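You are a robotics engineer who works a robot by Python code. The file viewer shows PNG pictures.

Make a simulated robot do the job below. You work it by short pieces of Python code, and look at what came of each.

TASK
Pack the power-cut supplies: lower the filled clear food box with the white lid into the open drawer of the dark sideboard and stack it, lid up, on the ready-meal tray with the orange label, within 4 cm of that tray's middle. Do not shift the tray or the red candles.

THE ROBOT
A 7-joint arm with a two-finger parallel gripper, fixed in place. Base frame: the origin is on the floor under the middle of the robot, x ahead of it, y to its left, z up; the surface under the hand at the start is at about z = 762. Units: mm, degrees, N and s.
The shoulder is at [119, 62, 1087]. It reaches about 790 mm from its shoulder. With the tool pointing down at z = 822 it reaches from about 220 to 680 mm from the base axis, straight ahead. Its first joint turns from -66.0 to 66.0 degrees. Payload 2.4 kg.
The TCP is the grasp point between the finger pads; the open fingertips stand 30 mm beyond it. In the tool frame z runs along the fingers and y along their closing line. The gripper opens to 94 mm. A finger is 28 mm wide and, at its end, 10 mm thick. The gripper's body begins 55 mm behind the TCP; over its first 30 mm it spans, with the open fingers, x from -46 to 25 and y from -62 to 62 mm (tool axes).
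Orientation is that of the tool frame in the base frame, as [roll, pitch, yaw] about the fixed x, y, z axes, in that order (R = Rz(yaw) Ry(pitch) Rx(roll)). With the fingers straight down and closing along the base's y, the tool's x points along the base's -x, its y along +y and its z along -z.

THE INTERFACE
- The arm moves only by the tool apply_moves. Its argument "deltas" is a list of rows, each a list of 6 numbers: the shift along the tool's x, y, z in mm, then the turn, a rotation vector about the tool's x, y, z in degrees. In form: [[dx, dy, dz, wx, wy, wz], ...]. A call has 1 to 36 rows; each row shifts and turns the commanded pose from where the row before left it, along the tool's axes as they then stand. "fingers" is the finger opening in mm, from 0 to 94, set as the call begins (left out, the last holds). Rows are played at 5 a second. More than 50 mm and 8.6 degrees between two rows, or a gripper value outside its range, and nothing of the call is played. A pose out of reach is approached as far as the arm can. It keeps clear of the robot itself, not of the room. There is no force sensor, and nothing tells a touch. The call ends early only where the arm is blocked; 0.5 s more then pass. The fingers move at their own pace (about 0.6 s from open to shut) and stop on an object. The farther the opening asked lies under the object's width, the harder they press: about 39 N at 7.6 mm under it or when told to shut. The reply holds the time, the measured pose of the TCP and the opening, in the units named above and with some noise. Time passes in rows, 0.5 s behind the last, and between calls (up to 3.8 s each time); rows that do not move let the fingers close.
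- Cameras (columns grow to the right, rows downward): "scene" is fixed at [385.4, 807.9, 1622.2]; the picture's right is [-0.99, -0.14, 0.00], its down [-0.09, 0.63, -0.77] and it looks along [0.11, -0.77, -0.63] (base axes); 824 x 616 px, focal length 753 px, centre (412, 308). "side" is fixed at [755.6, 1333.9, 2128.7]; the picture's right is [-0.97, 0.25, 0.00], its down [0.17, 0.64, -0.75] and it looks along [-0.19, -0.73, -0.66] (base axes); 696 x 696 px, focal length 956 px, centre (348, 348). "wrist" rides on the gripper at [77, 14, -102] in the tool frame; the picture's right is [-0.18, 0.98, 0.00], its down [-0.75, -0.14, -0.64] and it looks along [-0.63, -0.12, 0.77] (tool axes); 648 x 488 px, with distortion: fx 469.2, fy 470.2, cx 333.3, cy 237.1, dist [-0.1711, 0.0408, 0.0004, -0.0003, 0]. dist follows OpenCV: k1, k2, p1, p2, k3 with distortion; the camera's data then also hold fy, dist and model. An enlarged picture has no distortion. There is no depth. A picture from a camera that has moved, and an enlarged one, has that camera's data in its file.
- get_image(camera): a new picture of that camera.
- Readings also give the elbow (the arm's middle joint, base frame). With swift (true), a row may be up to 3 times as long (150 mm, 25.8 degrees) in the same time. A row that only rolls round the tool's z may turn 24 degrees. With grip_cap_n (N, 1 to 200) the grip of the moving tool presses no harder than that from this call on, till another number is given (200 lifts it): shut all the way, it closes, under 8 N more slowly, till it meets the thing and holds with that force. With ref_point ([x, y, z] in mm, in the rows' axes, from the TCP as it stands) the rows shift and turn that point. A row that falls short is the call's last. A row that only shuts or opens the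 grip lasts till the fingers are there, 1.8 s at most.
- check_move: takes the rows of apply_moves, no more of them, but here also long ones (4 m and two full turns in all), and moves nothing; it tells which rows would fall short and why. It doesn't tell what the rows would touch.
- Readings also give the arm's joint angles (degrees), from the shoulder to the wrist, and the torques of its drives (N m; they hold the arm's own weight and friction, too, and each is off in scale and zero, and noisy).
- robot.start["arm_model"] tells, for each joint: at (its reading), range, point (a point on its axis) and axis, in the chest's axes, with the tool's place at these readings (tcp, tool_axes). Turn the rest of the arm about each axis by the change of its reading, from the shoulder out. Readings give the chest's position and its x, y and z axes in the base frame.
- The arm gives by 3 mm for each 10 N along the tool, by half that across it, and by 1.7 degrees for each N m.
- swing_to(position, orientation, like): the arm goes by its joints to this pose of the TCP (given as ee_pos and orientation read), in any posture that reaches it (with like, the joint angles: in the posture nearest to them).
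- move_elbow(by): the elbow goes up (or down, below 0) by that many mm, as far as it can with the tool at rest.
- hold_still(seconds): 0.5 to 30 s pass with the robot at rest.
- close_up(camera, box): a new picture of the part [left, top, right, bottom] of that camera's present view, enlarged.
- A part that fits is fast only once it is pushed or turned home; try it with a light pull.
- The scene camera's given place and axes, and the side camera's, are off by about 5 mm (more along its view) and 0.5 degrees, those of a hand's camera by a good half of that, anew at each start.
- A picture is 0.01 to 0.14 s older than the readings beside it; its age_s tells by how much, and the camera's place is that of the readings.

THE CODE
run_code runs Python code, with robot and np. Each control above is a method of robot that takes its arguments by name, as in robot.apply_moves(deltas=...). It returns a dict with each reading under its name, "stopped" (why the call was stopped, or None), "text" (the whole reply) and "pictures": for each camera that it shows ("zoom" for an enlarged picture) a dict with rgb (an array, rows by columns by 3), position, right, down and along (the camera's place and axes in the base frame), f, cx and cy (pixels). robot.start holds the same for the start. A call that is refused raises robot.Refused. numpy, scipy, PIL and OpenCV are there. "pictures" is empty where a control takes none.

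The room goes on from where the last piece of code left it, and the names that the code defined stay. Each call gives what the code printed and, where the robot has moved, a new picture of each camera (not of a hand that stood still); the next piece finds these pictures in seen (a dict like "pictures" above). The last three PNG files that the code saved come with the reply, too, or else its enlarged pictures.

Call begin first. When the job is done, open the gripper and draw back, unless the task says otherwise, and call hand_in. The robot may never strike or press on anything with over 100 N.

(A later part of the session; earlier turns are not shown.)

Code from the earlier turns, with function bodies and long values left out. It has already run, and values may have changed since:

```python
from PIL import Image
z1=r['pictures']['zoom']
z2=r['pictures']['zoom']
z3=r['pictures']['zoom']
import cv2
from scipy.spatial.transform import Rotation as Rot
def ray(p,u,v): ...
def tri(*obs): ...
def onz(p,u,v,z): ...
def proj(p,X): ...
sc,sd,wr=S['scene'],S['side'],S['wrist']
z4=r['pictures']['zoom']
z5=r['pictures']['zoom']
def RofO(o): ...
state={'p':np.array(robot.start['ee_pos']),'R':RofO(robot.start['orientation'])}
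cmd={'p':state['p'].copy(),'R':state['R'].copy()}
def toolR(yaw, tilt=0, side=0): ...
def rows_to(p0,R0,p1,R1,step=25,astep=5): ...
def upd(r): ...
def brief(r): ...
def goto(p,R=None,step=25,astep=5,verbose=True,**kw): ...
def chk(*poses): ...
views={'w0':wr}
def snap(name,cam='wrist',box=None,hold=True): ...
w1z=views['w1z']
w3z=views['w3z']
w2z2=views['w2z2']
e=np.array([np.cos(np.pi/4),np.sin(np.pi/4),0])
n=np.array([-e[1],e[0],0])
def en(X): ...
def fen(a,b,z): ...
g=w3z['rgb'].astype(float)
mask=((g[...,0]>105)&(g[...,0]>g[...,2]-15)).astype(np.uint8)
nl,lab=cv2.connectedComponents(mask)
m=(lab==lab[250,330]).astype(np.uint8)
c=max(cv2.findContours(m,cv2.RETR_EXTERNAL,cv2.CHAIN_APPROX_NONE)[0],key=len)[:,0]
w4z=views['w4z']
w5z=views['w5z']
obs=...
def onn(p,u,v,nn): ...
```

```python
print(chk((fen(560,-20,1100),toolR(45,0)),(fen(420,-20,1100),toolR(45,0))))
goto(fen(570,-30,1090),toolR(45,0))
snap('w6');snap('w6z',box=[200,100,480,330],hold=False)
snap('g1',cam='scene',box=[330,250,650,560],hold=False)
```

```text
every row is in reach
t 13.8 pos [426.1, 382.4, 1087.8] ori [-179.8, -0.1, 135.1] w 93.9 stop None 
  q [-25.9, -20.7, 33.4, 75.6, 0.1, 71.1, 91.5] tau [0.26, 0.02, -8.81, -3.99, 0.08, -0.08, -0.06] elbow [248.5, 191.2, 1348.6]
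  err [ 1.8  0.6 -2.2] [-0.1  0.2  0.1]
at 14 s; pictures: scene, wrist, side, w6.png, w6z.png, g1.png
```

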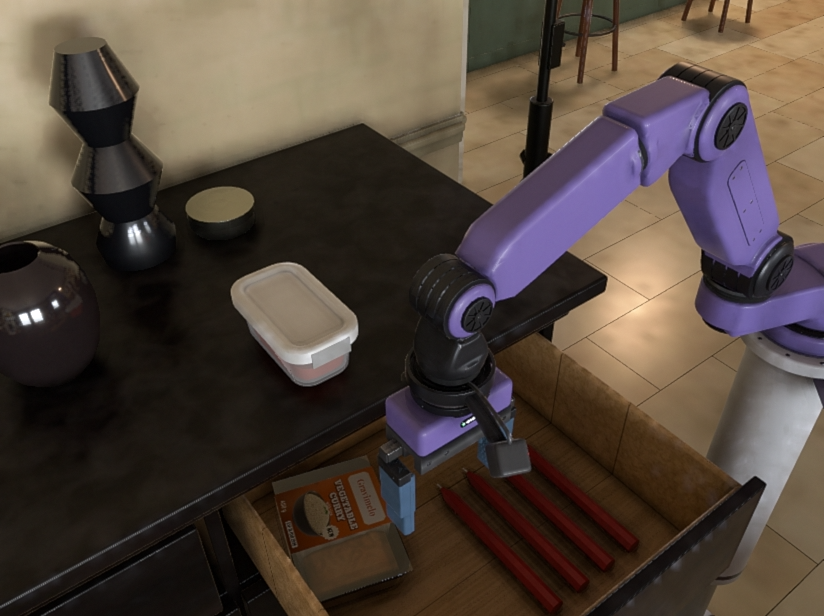

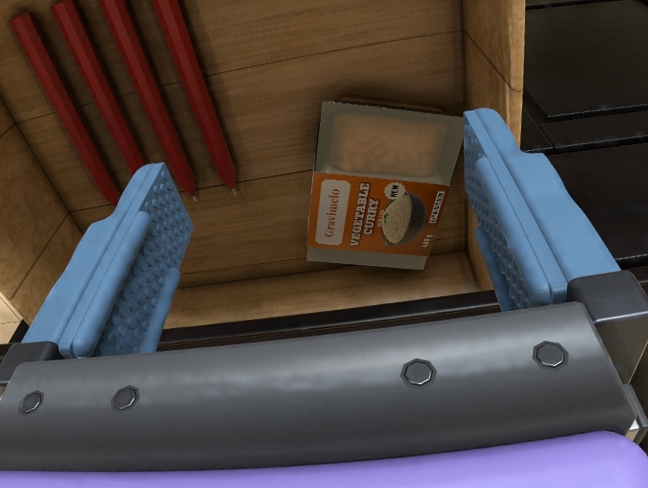

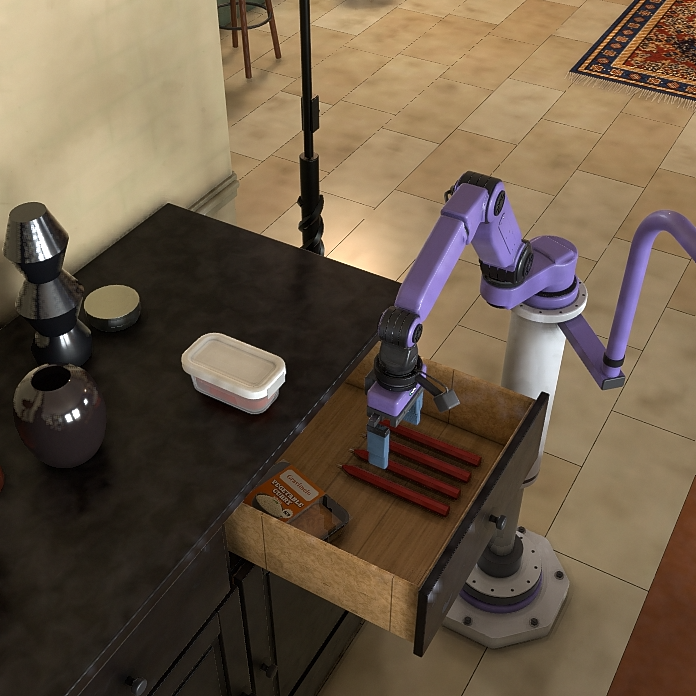

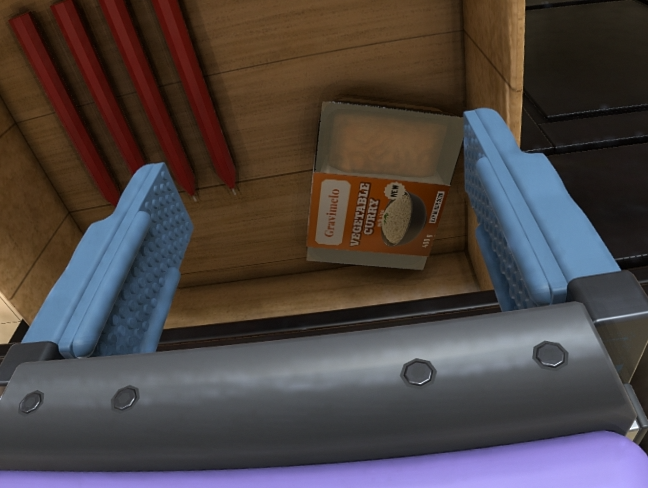

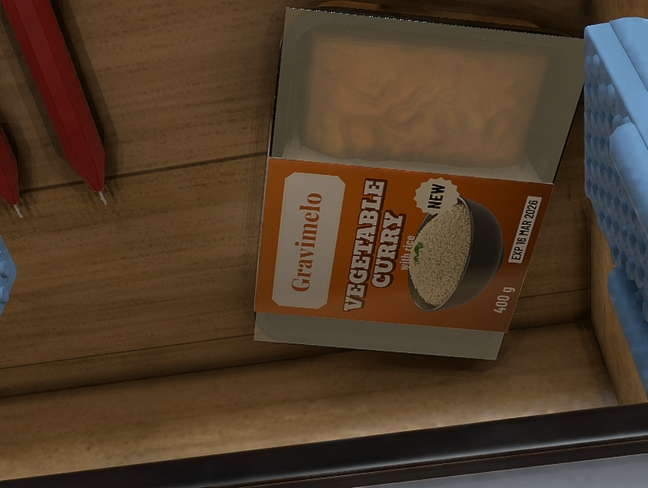

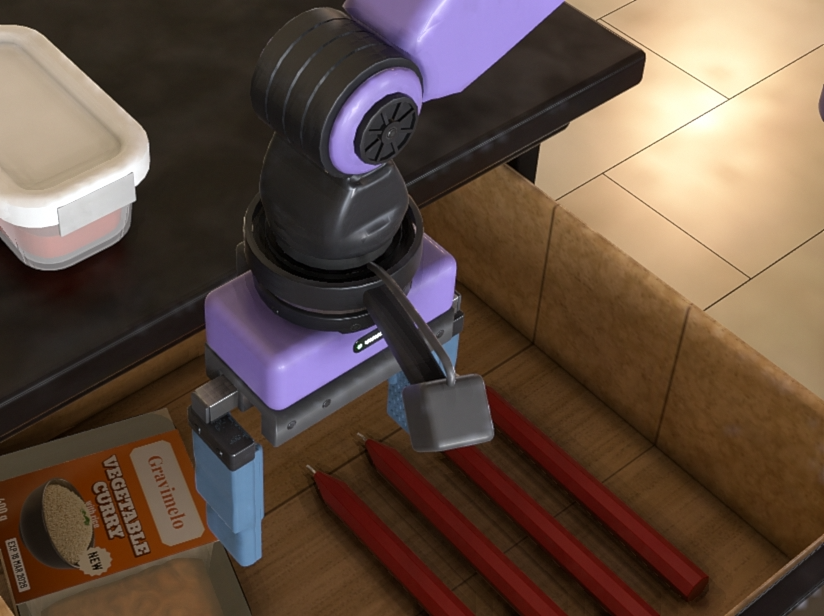

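```python
print(chk((fen(450,-30,1090),toolR(45,0)),(fen(500,150,1150),toolR(45,-10))))
goto(fen(450,-60,1130),toolR(45,0))
snap('w7')
goto(fen(500,150,1200),toolR(45,-15))
snap('w8')
```

```text
every row is in reach
t 16.0 pos [361.0, 276.0, 1128.8] ori [-180.0, 0.0, 135.0] w 93.9 stop None 
  q [-16.5, -28.9, 9.2, 102.7, 0.1, 68.1, 90.3] tau [-0.48, -0.18, -6.11, -4.09, -0.03, 0.11, 0.02] elbow [178.0, 92.3, 1400.2]
  err [ 0.4  0.2 -1.2] [-0.  0. -0.]
t 18.9 pos [248.6, 460.4, 1198.6] ori [180.0, -14.8, 135.1] w 93.9 stop None 
  q [-34.8, -28.6, 18.7, 76.3, 14.2, 80.5, 106.6] tau [-0.03, -0.3, -7.33, -4.19, 0.36, -0.17, -0.06] elbow [164.9, 184.1, 1387.1]
  err [ 1.1  0.8 -1.4] [-0.1 -0.1  0.1]
at 20 s; pictures: scene, wrist, side, w7.png, w8.png
```

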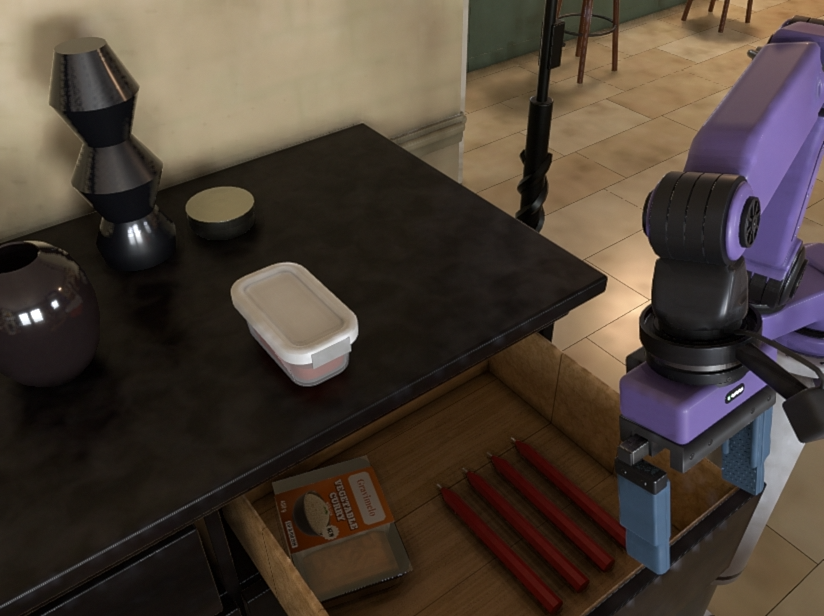

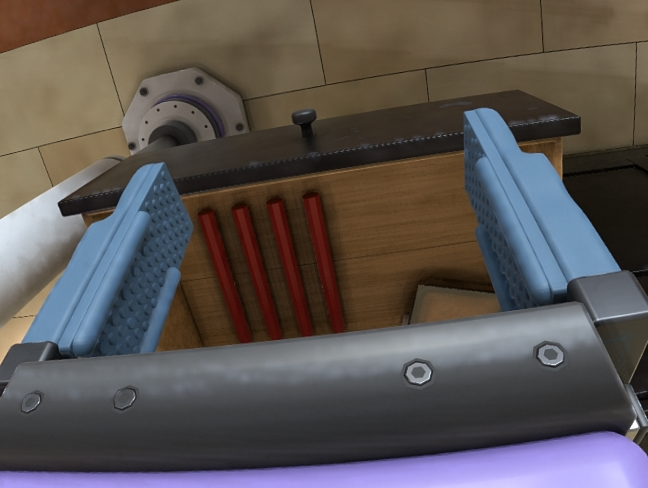

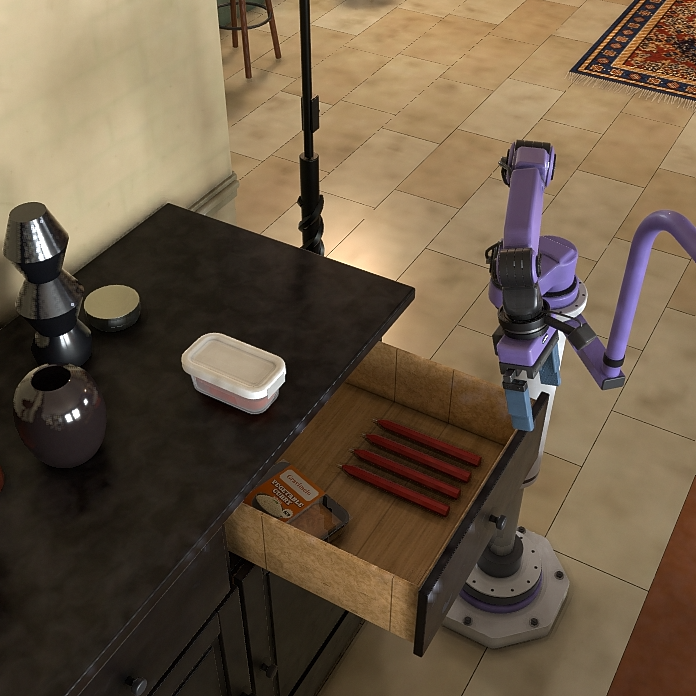

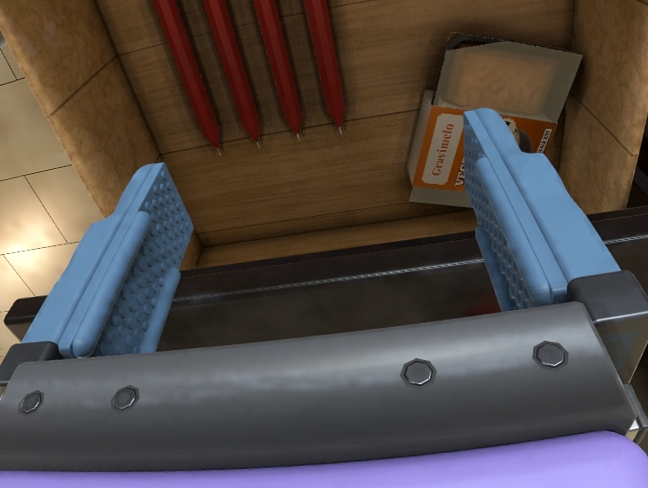

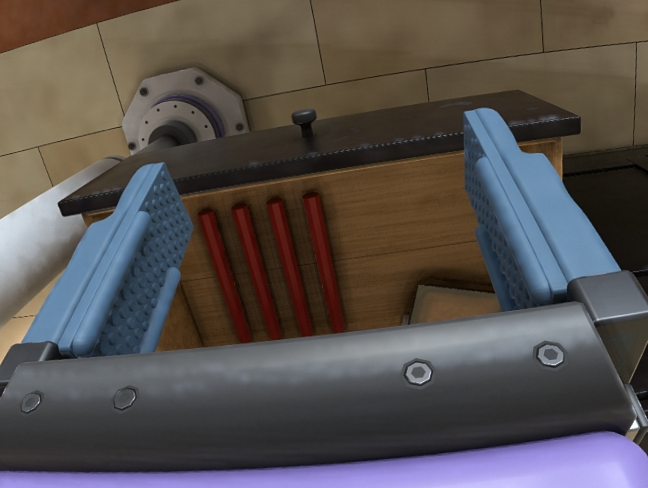

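```python
from scipy.optimize import least_squares
V=views
for p in (wr,z5): p['ee']=(np.array(robot.start['ee_pos']),RofO(robot.start['orientation']))
w1,w6,w6z,w7,w8,w5=V['w1'],V['w6'],V['w6z'],V['w7'],V['w8'],V['w5']
def camtype(p):
    if np.linalg.norm(np.array(p['position'])-sc['position'])<1: return 1
    if np.linalg.norm(np.array(p['position'])-sd['position'])<1: return 2
    return 0
def corr(p,par):
    k=camtype(p);t=par[6*k:6*k+3];w=par[6*k+3:6*k+6]
    A=np.stack([p['right'],p['down'],p['along']],1)
    A2=A@Rot.from_rotvec(np.radians(w)).as_matrix()
    q={kk:vv for kk,vv in p.items()}
    q['position']=np.array(p['position'])+A@t;q['right'],q['down'],q['along']=A2.T
    return q
O={'tA':obs['tA']+[(z1,582,365),(z3,576,335)],'tB':obs['tB']+[(z1,452,427),(z3,497,415)],
'bA':obs['bA']+[(z1,587,413),(z3,580,377)],'bB':obs['bB']+[(z1,458,476),(z3,502,460)],
'labTL':[(z2,542,154),(z4,331,113),(z5,144,236),(w6z,254,311),(w7,413,186)],
'labTR':[(z2,611,325),(z4,491,247),(z5,270,147),(w6z,268,157),(w7,432,105)],
'labBL':[(z2,242,244),(z5,285,370),(w6z,508,333)],
'labBR':[(z2,291,425),(z5,408,297),(w6z,553,184),(w7,557,123)],
'c1':[(z2,525,121),(z5,119,254),(w6z,253,340),(w7,409,201)],
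'c2':[(z2,668,476),(z5,376,73),(w6z,286,8),(w7,446,50)],
'c3':[(z2,234,206),(z5,262,386),(w6z,496,360)],
'c4':[(z5,510,235),(w7,583,55)],
'cand1':[(z2,742,210),(z4,546,115),(z5,97,74),(w6z,105,205),(w7,341,135)],
'cand2':[(z4,602,42),(z5,24,31),(w6z,21,218),(w7,299,141)],
'cand4':[(sc,512,438),(sd,373,420),(wr,183,88),(w7,220,155)],
'topcorner':[(sc,606,279),(sd,415,289),(w1,1,210),(w7,5,322)],
'frontL_out':[(sc,766,483),(sd,549,394),(w8,58,203)],
'frontL_in':[(sc,756,476),(sd,542,392),(w8,62,216)],
'frontR_in':[(sd,417,590),(w8,580,133),(wr,577,125)],
'frontR_out':[(sd,427,595),(w8,580,117),(wr,585,119)],
'backR_floor':[(z5,320,415),(w6z,590,318)],
'backL_floor':[(sc,488,370),(wr,110,131),(w7,203,246)],
}
keys=list(O)
X0=np.array([tri(*O[k])[0] for k in keys])
def resid(x):
    par=x[:18];Xs=x[18:].reshape(-1,3);r=[]
    for k,X in zip(keys,Xs):
        for p,u,v in O[k]:
            o,d=ray(corr(p,par),u,v);dist=np.linalg.norm(X-o)
            sig=np.hypot(0.7 if camtype(p)==0 else 0.3,1.2*dist/p['f'])
            r+=list(np.cross(X-o,d)/sig)
    pri=np.array([3,3,3,.3,.3,.3, 5,5,10,.5,.5,.5, 5,5,10,.5,.5,.5])
    return np.r_[r,par/pri]
sol=least_squares(resid,np.r_[np.zeros(18),X0.ravel()],loss='soft_l1')
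par=sol.x[:18];print(np.array2string(par.reshape(3,6),precision=2))
PT={}
for k,X in zip(keys,sol.x[18:].reshape(-1,3)):
    PT[k]=X;print(k,en(X),tri(*[(corr(p,par),u,v) for p,u,v in O[k]])[1])
C=lambda p:corr(p,par)
```

```text
[[-0.44 -2.18 -0.35  0.12  0.42  0.12]
 [-0.07 -2.09  7.59  0.03 -0.49  0.86]
 [ 5.57  0.62  6.56  0.11  0.16  0.26]]
tA [ 523.5 -259.5 1063.6] [0.6 1.2 0.9 0.9 0.6 0.1 0.6]
tB [ 572.8 -259.8 1064.3] [0.2 1.3 0.8 1.  0.2 0.1 0.4]
bA [ 523.7 -258.9 1042.9] [0.2 1.3 1.  0.7 0.2 0.2 0.2]
bB [ 573.  -259.2 1043.1] [0.3 1.4 1.  1.  0.2 0.3 0.2]
labTL [ 500.6 -272.   809.4] [0.4 0.5 0.1 0.5 1.1]
labTR [ 527.5 -182.2  808.7] [0.3 0.4 0.5 0.8 1.6]
labBL [ 628.3 -311.2  808.2] [0.7 1.2 1.9]
labBR [ 655.4 -221.4  808.7] [0.8 0.1 1.  1.7]
c1 [ 495.5 -291.9  808.8] [0.4 0.1 1.  1.4]
c2 [ 549.1 -115.2  805.3] [ 3.3  5.3  2.9 10.6]
c3 [ 622.  -328.6  811.1] [0.1 0.6 0.7]
c4 [ 662.3 -141.3  831.7] [0.5 0.5]
cand1 [ 433.2 -214.1  776. ] [0.3 0.6 0.2 1.  0.8]
cand2 [ 387.8 -213.7  776.7] [0.1 0.4 1.2 1.5]
cand4 [ 295.6 -213.3  775. ] [0.6 0.3 0.3 0.4]
topcorner [ 148.2 -207.8 1000.4] [0.6 3.2 4.  1.4]
frontL_out [211.5 100.2 925.4] [0.7 0.4 0.7]
frontL_in [201.9  84.1 914.7] [0.7 0.4 0.4]
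frontR_in [699.4  83.4 919.8] [1.8 0.8 1.1]
frontR_out [699.7  97.4 919.8] [0.8 1.1 1.9]
backR_floor [ 682.9 -349.1  769.5] [5.1 5.1]
backL_floor [ 225.5 -343.9  768.1] [2.3 0.5 2. ]
at 20 s; pictures: none, as the robot has not moved
```

```python
print(chk((fen(520,-30,1180),toolR(45,0)),(fen(520,-30,1180),toolR(135,0)),(fen(520,-30,1180),toolR(225,0)),(fen(548,-130,1120),toolR(225,-70)),(fen(548,-290,1030),toolR(225,-70))))
goto(fen(520,-30,1180),toolR(45,0))
goto(fen(520,-30,1180),toolR(135,0),astep=8)
snap('g2',cam='scene',box=[380,200,660,480]);snap('g2s',cam='side',box=[330,290,510,470],hold=False)
goto(fen(520,-30,1180),toolR(225,0),astep=8)
snap('g3',cam='scene',box=[380,200,660,480])
```

```text
every row is in reach
t 21.6 pos [389.4, 344.6, 1178.0] ori [179.8, 0.0, 135.1] w 93.9 stop None 
  q [-24.4, -22.9, 19.9, 77.5, 0.1, 82.4, 92.1] tau [-0.27, -0.08, -7.03, -4.68, -0.1, 0.07, 0.02] elbow [204.2, 144.9, 1384.6]
  err [ 0.5 -1.9 -2. ] [ 0.1 -0.1  0.1]
t 24.5 pos [388.0, 345.5, 1178.1] ori [179.7, 0.0, -134.8] w 93.9 stop None 
  q [-16.3, -33.4, 22.0, 74.4, 0.3, 83.6, 4.4] tau [0.24, -0.46, -7.36, -4.56, -0.03, 0.03, -0.04] elbow [214.0, 141.2, 1383.4]
  err [-0.9 -1.  -1.9] [0.2 0.2 0.2]
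t 27.8 pos [389.2, 345.6, 1177.8] ori [-179.9, 0.2, -44.8] w 93.9 stop None 
  q [-9.4, -42.0, 24.1, 71.2, 0.1, 84.5, -83.7] tau [0.23, -0.43, -8.11, -4.08, -0.02, -0.07, 0.02] elbow [222.4, 132.8, 1375.4]
  err [ 0.3 -0.9 -2.2] [0.2 0.1 0.2]
at 28 s; pictures: scene, wrist, side, g2.png, g2s.png, g3.png
```

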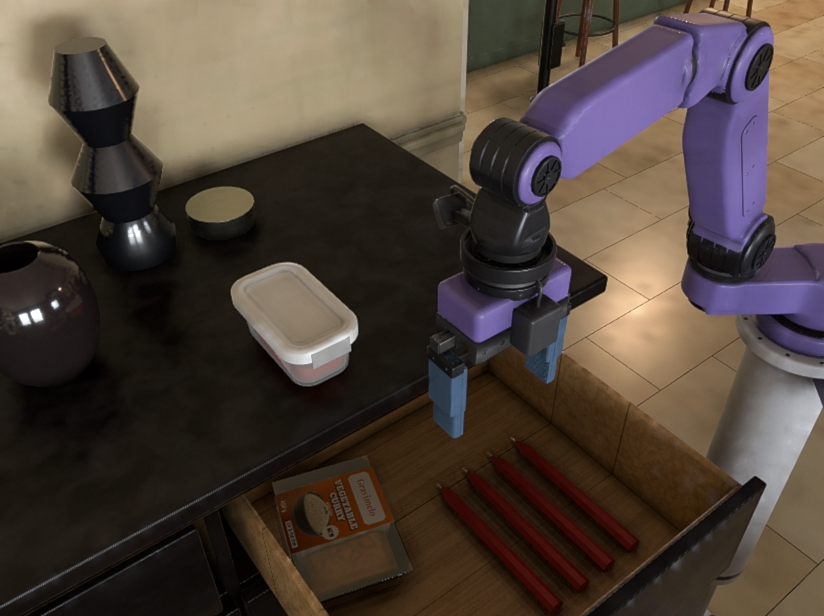

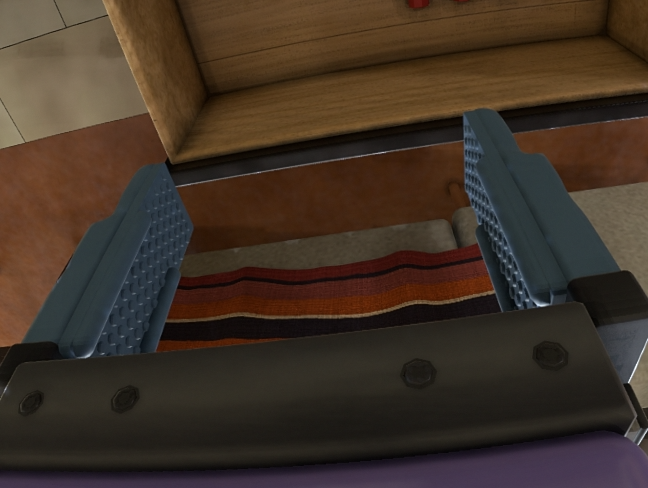

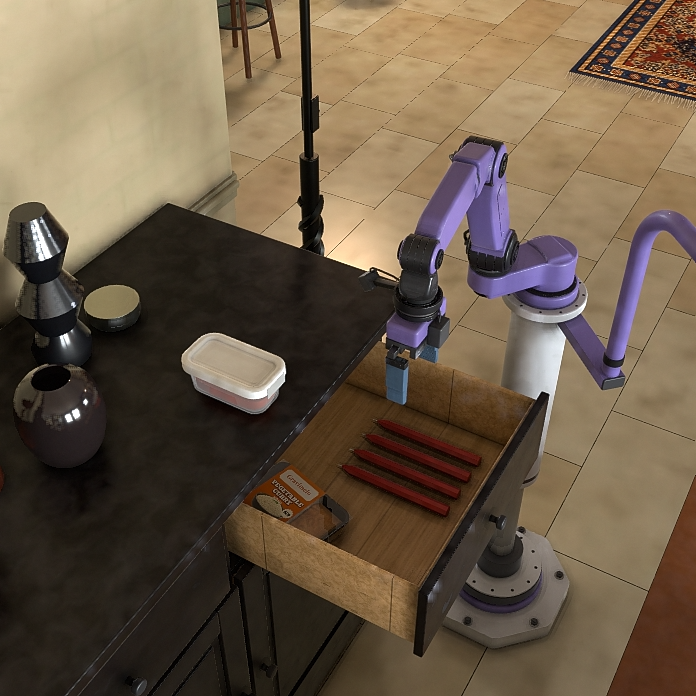

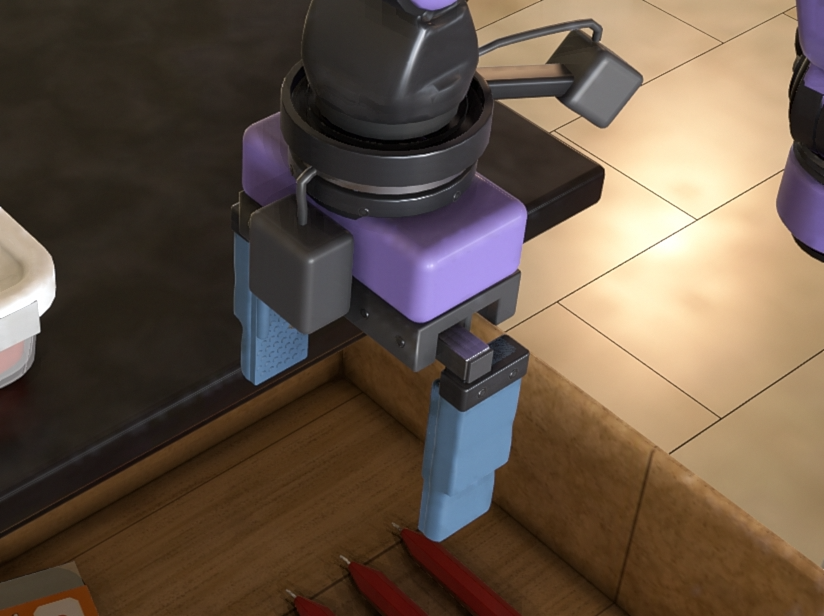

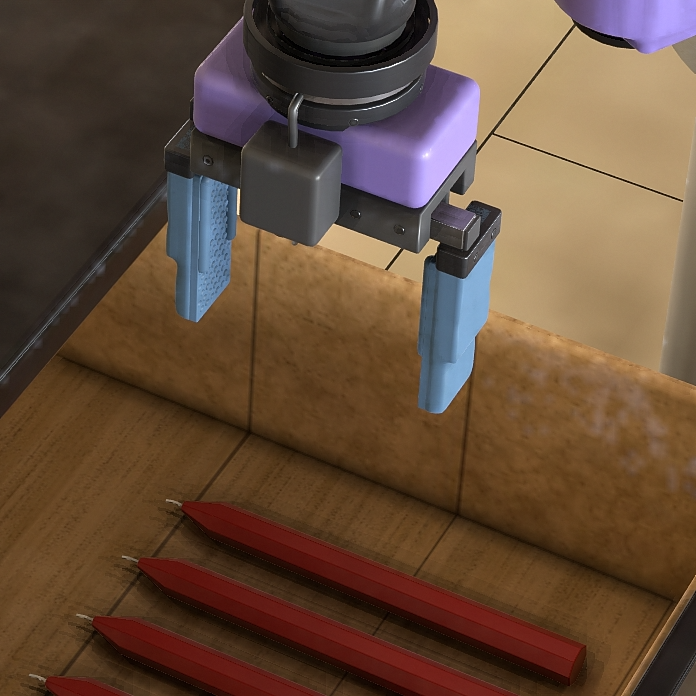

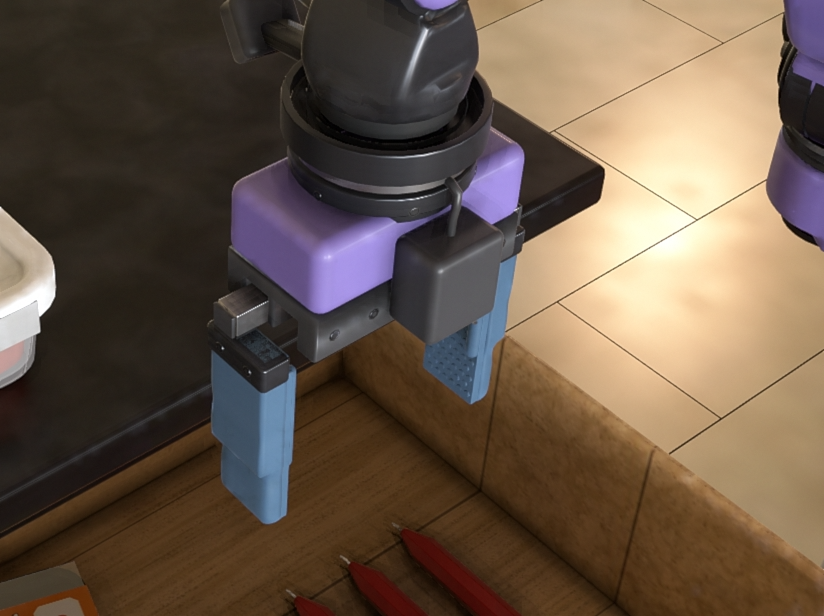

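```python
def intool(p):
    q=C(p);P,R=p['ee'];q=dict(q);q['position']=R.T@(q['position']-P)
    for k in ('right','down','along'): q[k]=R.T@np.array(q[k])
    return q
g2,g2s,g3=[intool(V[k]) for k in ('g2','g2s','g3')]
print('block bottom outer -> a',tri((g2,309,333),(g2s,314,246),(g3,492,314)))
print('block bottom outer -> b',tri((g2,251,290),(g2s,241,226),(g3,432,345)))
print('block top outer a',tri((g2,311,246),(g2s,318,172),(g3,499,238)))
print('block top outer b',tri((g2,253,213),(g2s,243,152),(g3,437,268)))
print('screw',tri((g2,402,341),(g2s,400,229)))
def drawbox(img,p,lo,hi,col,T=None):
    pts=np.array([[x,y,z] for x in (lo[0],hi[0]) for y in (lo[1],hi[1]) for z in (lo[2],hi[2])],float)
    if T is not None: pts=np.array([T(q) for q in pts])
    for i in range(8):
        for b in (1,2,4):
            if not i&b:
                L=proj(p,np.linspace(pts[i],pts[i|b],12))
                if np.abs(L).max()<5000: cv2.polylines(img,[(L*16).astype(np.int32)],False,col,1,cv2.LINE_AA,4)
ims=[]
for g in (g2,g3):
    im=g['rgb'].copy()
    drawbox(im,g,(-14,47,-45),(14,57,30),(255,255,0));drawbox(im,g,(-14,-57,-45),(14,-47,30),(255,255,0))
    drawbox(im,g,(-25,-46,-95),(25,46,-55),(0,255,0));drawbox(im,g,(-46,-16,-100),(-25,16,-65),(255,0,0))
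    ims.append(im[:,150:680])
Image.fromarray(np.hstack(ims)).save('o1.png')
```

```text
block bottom outer -> a (array([-43.9,  16.5, -61.7]), array([1.8, 1.5, 3.1]))
block bottom outer -> b (array([-45.3, -12. , -62.1]), array([1.5, 0.4, 1.3]))
block top outer a (array([-43.1,  15.2, -96.5]), array([2.8, 1.2, 3.8]))
block top outer b (array([-44.3, -12.7, -95.6]), array([1.3, 0.5, 1.4]))
screw (array([-21.2,  39.9, -64. ]), array([0.5, 0.5]))
at 28 s; pictures: o1.png
```

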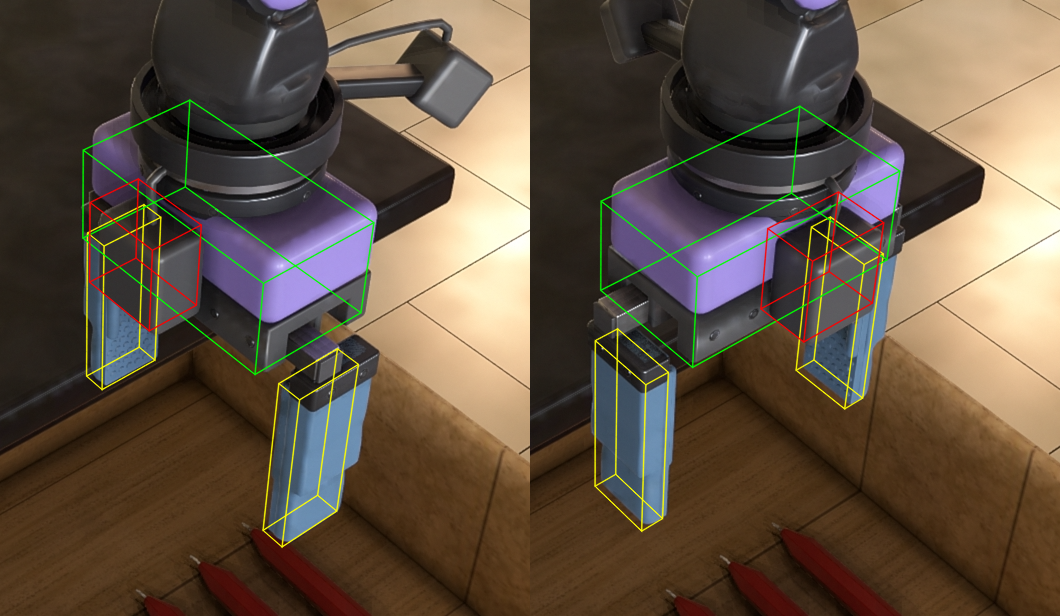

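```python
def crop(p,box,s,gain=2.0):
    im=p['rgb'][box[1]:box[3],box[0]:box[2]].astype(float)
    im=(255*(np.clip(im*gain/255,0,1))**0.7).astype(np.uint8)
    return cv2.resize(im,None,fx=s,fy=s,interpolation=cv2.INTER_CUBIC)
a=crop(V['w5'],(100,0,220,130),4);b=crop(V['w6'],(260,250,380,380),4);c_=crop(V['w7'],(260,200,380,330),4)
Image.fromarray(np.hstack([a,b,c_])).save('o1.png')
for nm,u,vs in (('w5',160,range(10,115)),('w6',320,range(285,340)),('w7',320,range(235,295)),('w1',260,range(125,170))):
    g=V[nm]['rgb'][:,u-1:u+2].astype(float).mean((1,2));print(nm,[(v,int(g[v])) for v in vs])
```

```text
w5 [(10, 70), (11, 72), (12, 72), (13, 74), (14, 76), (15, 76), (16, 79), (17, 81), (18, 82), (19, 82), (20, 81), (21, 83), (22, 87), (23, 88), (24, 86), (25, 87), (26, 89), (27, 90), (28, 93), (29, 95), (30, 98), (31, 102), (32, 103), (33, 103), (34, 104), (35, 108), (36, 96), (37, 42), (38, 16), (39, 15), (40, 15), (41, 16), (42, 18), (43, 19), (44, 18), (45, 19), (46, 18), (47, 19), (48, 19), (49, 19), (50, 19), (51, 20), (52, 19), (53, 19), (54, 21), (55, 25), (56, 29), (57, 37), (58, 44), (59, 40), (60, 33), (61, 28), (62, 20), (63, 17), (64, 15), (65, 15), (66, 17), (67, 26), (68, 33), (69, 27), (70, 22), (71, 23), (72, 25), (73, 27), (74, 26), (75, 26), (76, 26), (77, 26), (78, 25), (79, 25), (80, 25), (81, 25), (82, 24), (83, 25), (84, 25), (85, 25), (86, 25), (87, 26), (88, 26), (89, 26), (90, 25), (91, 26), (92, 26), (93, 26), (94, 26), (95, 26), (96, 26), (97, 26), (98, 26), (99, 25), (100, 26), (101, 25), (102, 25), (103, 26), (104, 29), (105, 35), (106, 48), (107, 56), (108, 38), (109, 38), (110, 34), (111, 28), (112, 26), (113, 27), (114, 27)]
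w6 [(285, 55), (286, 55), (287, 56), (288, 56), (289, 51), (290, 51), (291, 55), (292, 63), (293, 68), (294, 70), (295, 72), (296, 75), (297, 80), (298, 81), (299, 78), (300, 75), (301, 78), (302, 81), (303, 85), (304, 86), (305, 87), (306, 86), (307, 92), (308, 100), (309, 96), (310, 100), (311, 85), (312, 21), (313, 12), (314, 17), (315, 18), (316, 18), (317, 18), (318, 18), (319, 17), (320, 17), (321, 17), (322, 17), (323, 18), (324, 28), (325, 52), (326, 67), (327, 28), (328, 13), (329, 39), (330, 22), (331, 22), (332, 24), (333, 23), (334, 28), (335, 59), (336, 83), (337, 80), (338, 85), (339, 91)]
w7 [(235, 42), (236, 45), (237, 48), (238, 50), (239, 52), (240, 52), (241, 56), (242, 53), (243, 54), (244, 55), (245, 55), (246, 57), (247, 60), (248, 60), (249, 60), (250, 59), (251, 46), (252, 23), (253, 19), (254, 21), (255, 23), (256, 22), (257, 23), (258, 23), (259, 28), (260, 26), (261, 25), (262, 25), (263, 24), (264, 24), (265, 25), (266, 26), (267, 25), (268, 25), (269, 25), (270, 26), (271, 26), (272, 25), (273, 25), (274, 25), (275, 24), (276, 25), (277, 25), (278, 25), (279, 34), (280, 57), (281, 53), (282, 63), (283, 42), (284, 28), (285, 27), (286, 27), (287, 30), (288, 31), (289, 32), (290, 34), (291, 36), (292, 36), (293, 36), (294, 35)]
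w1 [(125, 48), (126, 49), (127, 50), (128, 46), (129, 45), (130, 46), (131, 49), (132, 46), (133, 47), (134, 47), (135, 45), (136, 44), (137, 43), (138, 43), (139, 47), (140, 50), (141, 48), (142, 51), (143, 50), (144, 52), (145, 51), (146, 38), (147, 21), (148, 22), (149, 23), (150, 23), (151, 22), (152, 22), (153, 21), (154, 22), (155, 23), (156, 22), (157, 24), (158, 41), (159, 44), (160, 38), (161, 26), (162, 24), (163, 28), (164, 27), (165, 26), (166, 27), (167, 27), (168, 26), (169, 25)]
at 28 s; pictures: o1.png
```

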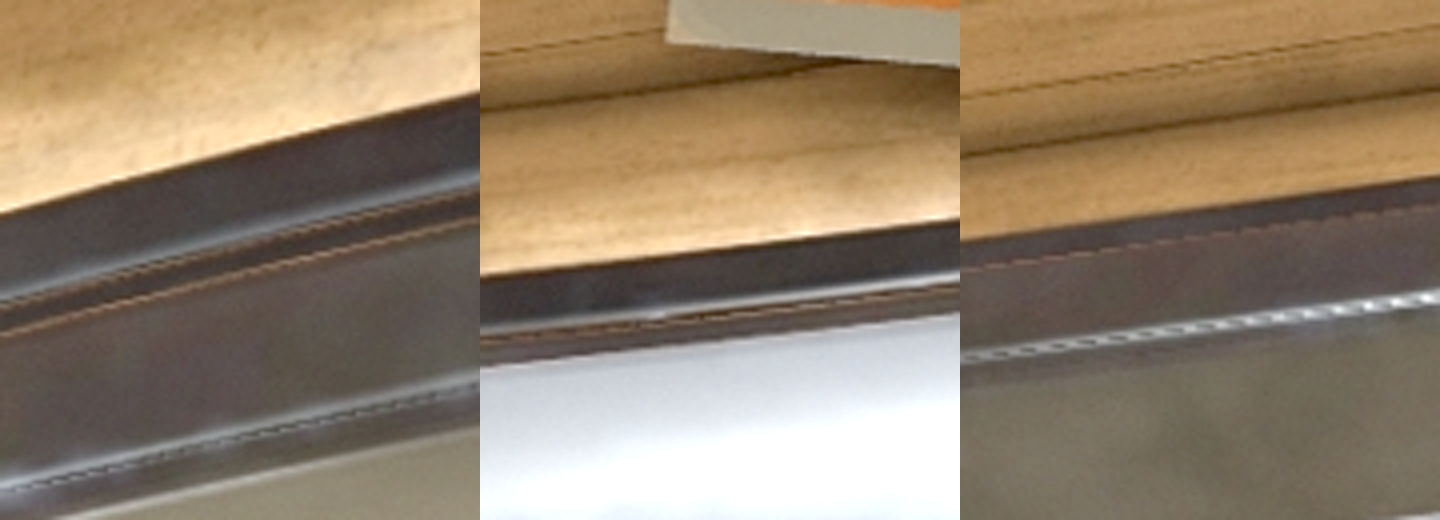

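```python
def line2d(*o):
    A=[];b=[]
    for p,u,v in o:
        P,d=ray(C(p),u,v);P=en(P)[1:];d=en(d)[1:];d/=np.linalg.norm(d);nn=np.array([-d[1],d[0]]);A.append(nn);b.append(nn@P)
    A=np.array(A);b=np.array(b);x=np.linalg.lstsq(A,b,rcond=None)[0];return x,A@x-b
print('top upper edge',line2d((w5,160,107.5),(w7,320,281.5),(w1,260,159)))
print('top lower edge',line2d((w5,160,68),(w7,320,259),(w1,260,146),(w6,320,329)))
print('rail bottom',line2d((w5,160,36.7),(w7,320,251.2),(w6,320,311.5)))
print('rail top',line2d((w5,160,58),(w6,320,326)))
w5c=C(w5z)
for nm,(u,v) in dict(lidL_bot=(225,264),lidL_top=(231,315),lidR_bot=(553,215),lidR_top=(562,268),bodyL_top=(254,245),bodyL_bot=(253,115),bodyR_top=(519,207),bodyR_bot=(484,78),bottom=(370,68),lidfront_bot=(478,209)).items():
    print(nm,[en(onn(w5c,u,v,nn)) for nn in (-263,-275,-285,-295)])
print('bottom front edge',line2d((w5z,370,68),(w4z,350,50),(w1z,290,87)))
for z in (1063,1067):
    P=en(np.array([onz(C(w3z),u,v,z) for u,v in c]))
    print(z,cv2.minAreaRect(P[:,:2].astype(np.float32)))
# box bottom from scene/side
for nm,p,pts in (('z1',z1,[(395,524),(440,534),(560,484),(250,368)]),('z3',z3,[(175,421),(400,521),(440,528),(490,513)])):
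    print(nm,[en(onz(C(p),u,v,1003)) for u,v in pts])
```

```text
top upper edge (array([-210.3,  996.4]), array([ 0.3, -0.6,  0.3]))
top lower edge (array([-208.9,  975.1]), array([-0.7, -1.1,  0.3,  1.5]))
rail bottom (array([-235.5,  934.9]), array([-1. , -0.5,  1.5]))
rail top (array([-262.2,  929.4]), array([-0., -0.]))
lidL_bot [array([ 503.8, -263. , 1056.4]), array([ 501.5, -275. , 1053.6]), array([ 499.5, -285. , 1051.3]), array([ 497.5, -295. , 1049. ])]
lidL_top [array([ 504. , -263. , 1070.7]), array([ 501.6, -275. , 1068.6]), array([ 499.6, -285. , 1066.9]), array([ 497.6, -295. , 1065.1])]
lidR_bot [array([ 593.2, -263. , 1056.5]), array([ 594.9, -275. , 1053.8]), array([ 596.4, -285. , 1051.5]), array([ 597.9, -295. , 1049.1])]
lidR_top [array([ 593.1, -263. , 1071. ]), array([ 594.9, -275. , 1068.9]), array([ 596.3, -285. , 1067.2]), array([ 597.8, -295. , 1065.4])]
bodyL_top [array([ 512.5, -263. , 1052.3]), array([ 510.5, -275. , 1049.3]), array([ 508.8, -285. , 1046.8]), array([ 507.2, -295. , 1044.4])]
bodyL_bot [array([ 516.5, -263. , 1015. ]), array([ 514.7, -275. , 1010.3]), array([ 513.2, -285. , 1006.4]), array([ 511.7, -295. , 1002.4])]
bodyR_top [array([ 584.8, -263. , 1053. ]), array([ 586.2, -275. , 1050. ]), array([ 587.3, -285. , 1047.6]), array([ 588.5, -295. , 1045.1])]
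bodyR_bot [array([ 581.3, -263. , 1015.5]), array([ 582.5, -275. , 1010.8]), array([ 583.5, -285. , 1006.9]), array([ 584.5, -295. , 1003. ])]
bottom [array([ 550.8, -263. , 1007. ]), array([ 550.6, -275. , 1002. ]), array([ 550.5, -285. ,  997.7]), array([ 550.3, -295. ,  993.5])]
lidfront_bot [array([ 574.1, -263. , 1051.8]), array([ 574.9, -275. , 1048.8]), array([ 575.7, -285. , 1046.3]), array([ 576.4, -295. , 1043.8])]
bottom front edge (array([-273.1, 1002.6]), array([ 0.1, -0.4,  0.3]))
1063 ((547.9853515625, -344.18194580078125), (180.49903869628906, 99.44051361083984), 89.90995025634766)
1067 ((548.1983032226562, -341.36749267578125), (177.14810180664062, 97.59442901611328), 89.90997314453125)
z1 [array([ 583.6, -290.9, 1003. ]), array([ 574. , -277.4, 1003. ]), array([ 528.9, -272.8, 1003. ]), array([ 585., -393., 1003.])]
z3 [array([ 582.3, -399.2, 1003. ]), array([ 583.8, -298.4, 1003. ]), array([ 579.6, -284. , 1003. ]), array([ 564.4, -272.8, 1003. ])]
at 28 s; pictures: none, as the robot has not moved
```

```python
def hR(theta,psi=0):
    # camera up; fingers point to -n turned by psi toward +e, theta below level
    return toolR(225+psi,-(90-theta))
print(np.array2string(en(hR(20).T),precision=2),np.array2string(en(hR(20,45).T),precision=2))
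print(chk((fen(548,-150,1110),hR(20)),(fen(548,-200,1050),hR(20)),(fen(548,-283,1028),hR(20)),(fen(548,-230,1033),hR(5))))
goto(fen(548,-150,1110),hR(20))
goto(fen(548,-190,1050),hR(20),step=15)
snap('w9')
print(en(state['p']))
```

```text
[[-0.   -0.34  0.94]
 [-1.    0.    0.  ]
 [-0.   -0.94 -0.34]] [[ 0.24 -0.24  0.94]
 [-0.71 -0.71  0.  ]
 [ 0.66 -0.66 -0.34]]
every row is in reach
t 31.8 pos [493.8, 280.4, 1108.1] ori [-179.3, -70.3, -45.7] w 93.9 stop None 
  q [-9.6, -49.9, 43.7, 82.6, -65.6, 89.3, -51.1] tau [-0.26, -0.18, -9.39, -3.93, -0.89, 0.76, -0.06] elbow [243.1, 213.4, 1312.0]
  err [ 0.2 -1.  -1.9] [-0.  -0.4 -0. ]
t 33.3 pos [521.7, 252.3, 1047.7] ori [-179.2, -70.1, -45.8] w 93.9 stop None 
  q [-6.5, -48.6, 50.1, 84.6, -68.9, 83.0, -44.6] tau [0.37, -0.3, -9.63, -3.0, -0.84, 0.65, -0.08] elbow [271.6, 213.1, 1285.0]
  err [-0.1 -0.8 -2.3] [ 0.1 -0.3 -0. ]
[ 547.3 -190.6 1047.5]
at 34 s; pictures: scene, wrist, side, w9.png
```

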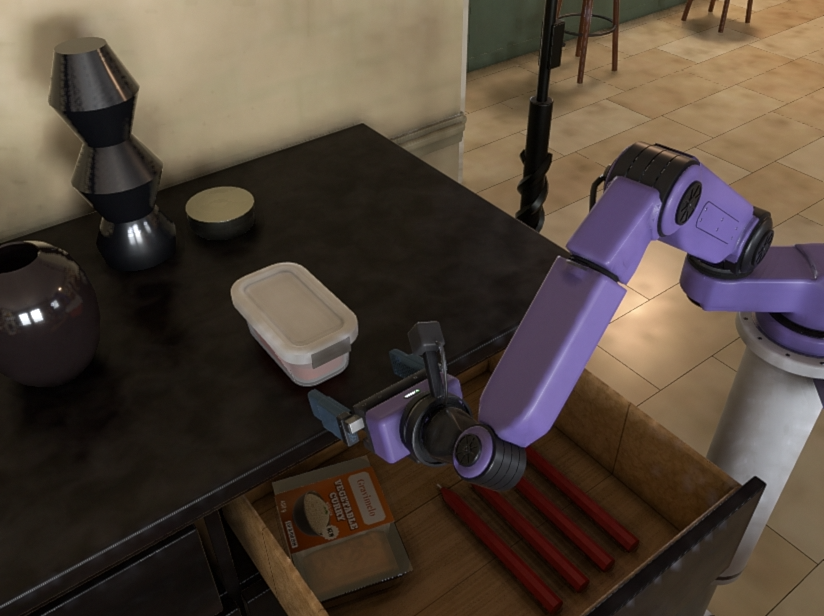

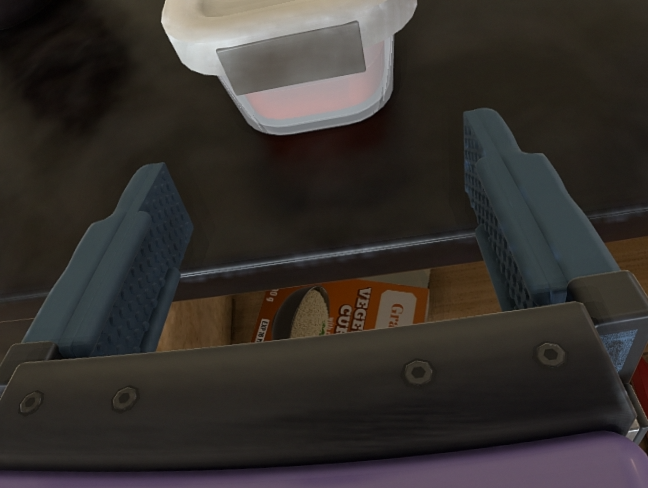

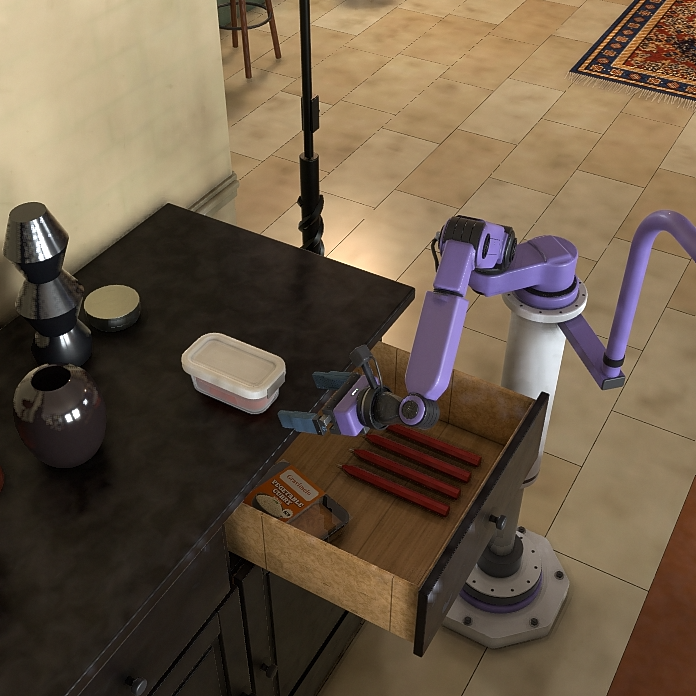

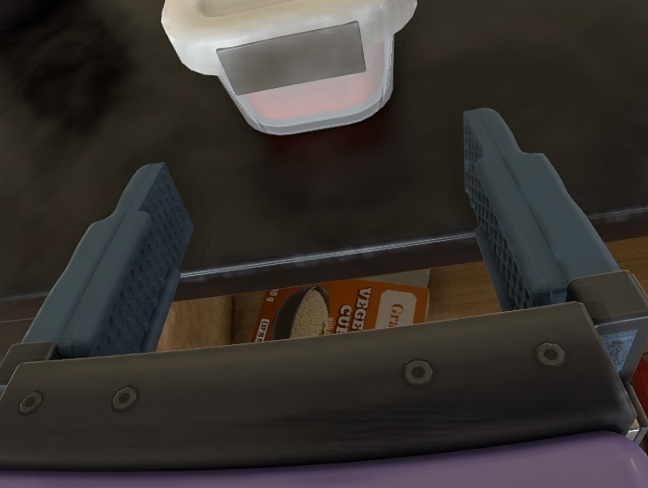

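```python
w9z=snap('w9z',box=[150,0,430,170],hold=False)
w9=V['w9']
for k in ('tA','tB','bA','bB'): print(k,proj(C(w9z),PT[k]),proj(w9z,PT[k]))
wt=intool(w9)
print(proj(wt,[[14,47,30],[14,-47,30],[-14,47,30],[-14,-47,30]]))
```

```text
tA [[535.3  96.3]] [[541.3  77.3]]
tB [[209.7 157.5]] [[214.9 139.7]]
bA [[544.9 214.5]] [[551.  197.7]]
bB [[252.9 267.4]] [[258.2 251.4]]
[[475.7 110.8]
 [182.1 160.8]
 [476.  186.2]
 [210.7 227.1]]
at 34 s; pictures: w9z.png
```

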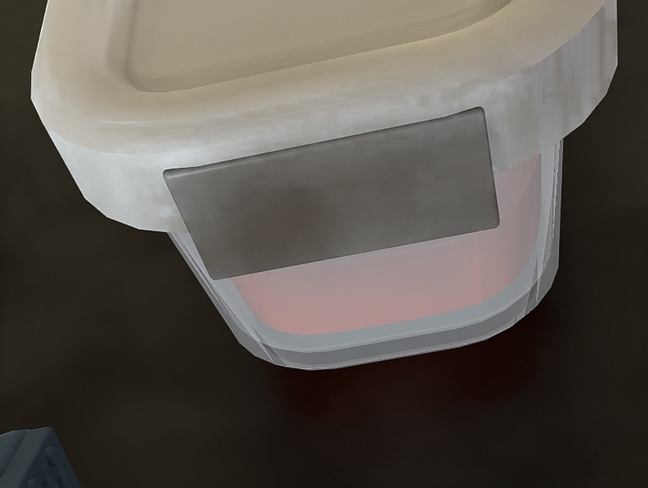

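```python
O['tA'].append((w9z,483,107));O['tB'].append((w9z,163,170));O['bA'].append((w9z,500,227));O['bB'].append((w9z,213,280))
O['c2']=O['c2'][:3];del O['c4'];O['frontL_out']=O['frontL_out'];del O['backR_floor']
# points fixed to the tool (tool coordinates unknown), seen by the fixed cameras
keys=list(O)
def resid(x):
    par=x[:18];Xs=x[18:].reshape(-1,3);r=[]
    for k,X in zip(keys,Xs):
        for p,u,v in O[k]:
            o,d=ray(corr(p,par),u,v);dist=np.linalg.norm(X-o)
            sig=np.hypot(0.7 if camtype(p)==0 else 0.3,1.2*dist/p['f'])
            r+=list(np.cross(X-o,d)/sig)
    P,R=w9['ee']
    for Xt,(u,v) in (((13.5,47,30),(463,111)),((13.5,-47,30),(164,163))):
        o,d=ray(corr(w9,par),u,v);r+=list(np.cross(P+R@np.array(Xt)-o,d)/1.0)
    pri=np.array([3,3,3,.3,.3,.3, 5,5,10,.5,.5,.5, 5,5,10,.5,.5,.5])
    return np.r_[r,par/pri]
sol=least_squares(resid,np.r_[par,np.array([PT[k] for k in keys]).ravel()],loss='soft_l1')
par=sol.x[:18];print(np.array2string(par.reshape(3,6),precision=2))
for k,X in zip(keys,sol.x[18:].reshape(-1,3)):
    PT[k]=X;print(k,en(X),tri(*[(corr(p,par),u,v) for p,u,v in O[k]])[1])
print(proj(intool(w9),[[14,47,30],[14,-47,30],[-14,47,30],[-14,-47,30]]))
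print('top upper edge',line2d((w5,160,107.5),(w7,320,281.5),(w1,260,159),(w9,324,254)))
print('bottom front edge',line2d((w5z,370,68),(w4z,350,50),(w1z,290,87),(w9z,400,357)))
print('rail bottom',line2d((w5,160,36.7),(w7,320,251.2),(w6,320,311.5)))
print([en(onn(C(w5z),u,v,-284)) for u,v in ((225,264),(553,215))])
```

```text
[[ 4.32 -4.38  0.95 -0.13  0.19 -0.04]
 [-2.47  0.74  6.81  0.13 -0.53  0.77]
 [ 6.34  3.87  5.97  0.15  0.06  0.19]]
tA [ 527.1 -259.7 1063.3] [1.  1.2 1.1 0.9 0.4 0.2 0.5 0.3]
tB [ 576.1 -260.  1063.6] [0.6 1.3 0.9 0.9 0.2 0.1 0.4 0.2]
bA [ 527.1 -259.1 1042.5] [0.7 1.3 1.1 0.6 0.1 0.3 0.3 0.2]
bB [ 576.2 -259.6 1042.4] [0.6 1.4 1.1 0.9 0.2 0.3 0.2 0.4]
labTL [ 503.1 -273.1  808.2] [0.3 0.4 0.1 0.8 1.1]
labTR [ 530.  -183.1  807.5] [0.4 0.3 0.5 1.  1.6]
labBL [ 631.  -312.3  806.8] [0.9 1.1 1.8]
labBR [ 657.9 -222.4  807.1] [0.7 0.5 1.1 1.9]
c1 [ 498.1 -293.1  807.7] [0.3 0.2 1.3 1.6]
c2 [ 551.8 -115.5  804.5] [0.4 0.4 0.8]
c3 [ 624.7 -329.7  809.7] [0.4 0.4 0.7]
cand1 [ 435.6 -215.3  774.8] [0.3 0.8 0.4 1.3 0.9]
cand2 [ 390.1 -215.   775.4] [0.3 0.5 1.4 1.5]
cand4 [ 297.7 -214.8  773.7] [0.7 0.4 0.1 0.1]
topcorner [ 150.  -209.7  999.3] [0.5 2.8 3.6 1.4]
frontL_out [213.9  99.  924.7] [0.6 0.5 0.8]
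frontL_in [203.7  82.7 913.5] [0.7 0.4 0.3]
frontR_in [701.4  83.3 918.2] [2.2 0.9 1.5]
frontR_out [701.6  97.2 918.3] [0.6 1.  1.5]
backL_floor [ 227.3 -346.   767. ] [2.1 0.7 1.6]
[[464.3 114.5]
 [168.6 164.8]
 [465.7 190.5]
 [198.8 230.8]]
top upper edge (array([-212.4,  994.9]), array([ 0.8, -1.5, -0.4,  1.1]))
bottom front edge (array([-273. , 1002.6]), array([ 0.1, -0.2,  0.3, -0.3]))
rail bottom (array([-233.5,  936.8]), array([-0.7, -0.3,  1. ]))
[array([ 503.4, -284. , 1051.2]), array([ 599.5, -284. , 1051.1])]
at 34 s; pictures: none, as the robot has not moved
```

```python
def settle(p,R=None,step=10,tol=0.8,verbose=True,**kw):
    # go to p, then correct the commanded pose once by the measured error (small errors only)
    p=np.array(p,float);R=cmd['R'] if R is None else R
    r=goto(p+off['v'],R,step=step,verbose=False,**kw)
    if r['stopped']: brief(r);return r
    ps=[state['p']]
    r=robot.hold_still(seconds=0.5);upd(r);ps.append(state['p'])
    err=np.mean(ps,0)-p
    if tol<np.linalg.norm(err)<6:
        off['v']=off['v']-err;r=goto(p+off['v'],R,verbose=False)
    if verbose: brief(r);print('  en',en(state['p']),'off',en(off['v']),'rot err',np.degrees(Rot.from_matrix(state['R']@R.T).as_rotvec()))
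    return r
off={'v':fen(0.7,0.5,2.3)}
settle(fen(551.6,-215,1033),hR(20))
settle(fen(551.6,-250,1029),hR(20))
snap('s1',cam='side',box=[170,320,370,470],hold=False)
snap('s2',cam='scene',box=[220,250,440,450],hold=False)
```

```text
t 35.8 pos [541.4, 238.2, 1032.5] ori [-179.4, -70.1, -45.6] w 93.9 stop None 
  q [-5.3, -47.1, 52.7, 83.7, -71.0, 80.5, -43.6] tau [0.03, -0.36, -9.43, -3.15, -0.78, 0.75, 0.01] elbow [286.3, 209.3, 1275.1]
  en [ 551.3 -214.4 1032.5] off [-0.9  1.9 -0.5] rot err [ 0.1 -0.2 -0. ]
t 38.1 pos [567.3, 213.5, 1030.2] ori [-179.2, -69.9, -45.8] w 93.9 stop None 
  q [-2.9, -45.2, 53.1, 83.5, -73.9, 77.7, -44.4] tau [0.2, -0.19, -9.69, -3.06, -0.79, 0.72, -0.04] elbow [299.1, 192.4, 1273.2]
  en [ 552.1 -250.2 1030.2] off [-0.8  0.1  2.3] rot err [ 0.3 -0.1 -0. ]
at 38 s; pictures: scene, wrist, side, s1.png, s2.png
```

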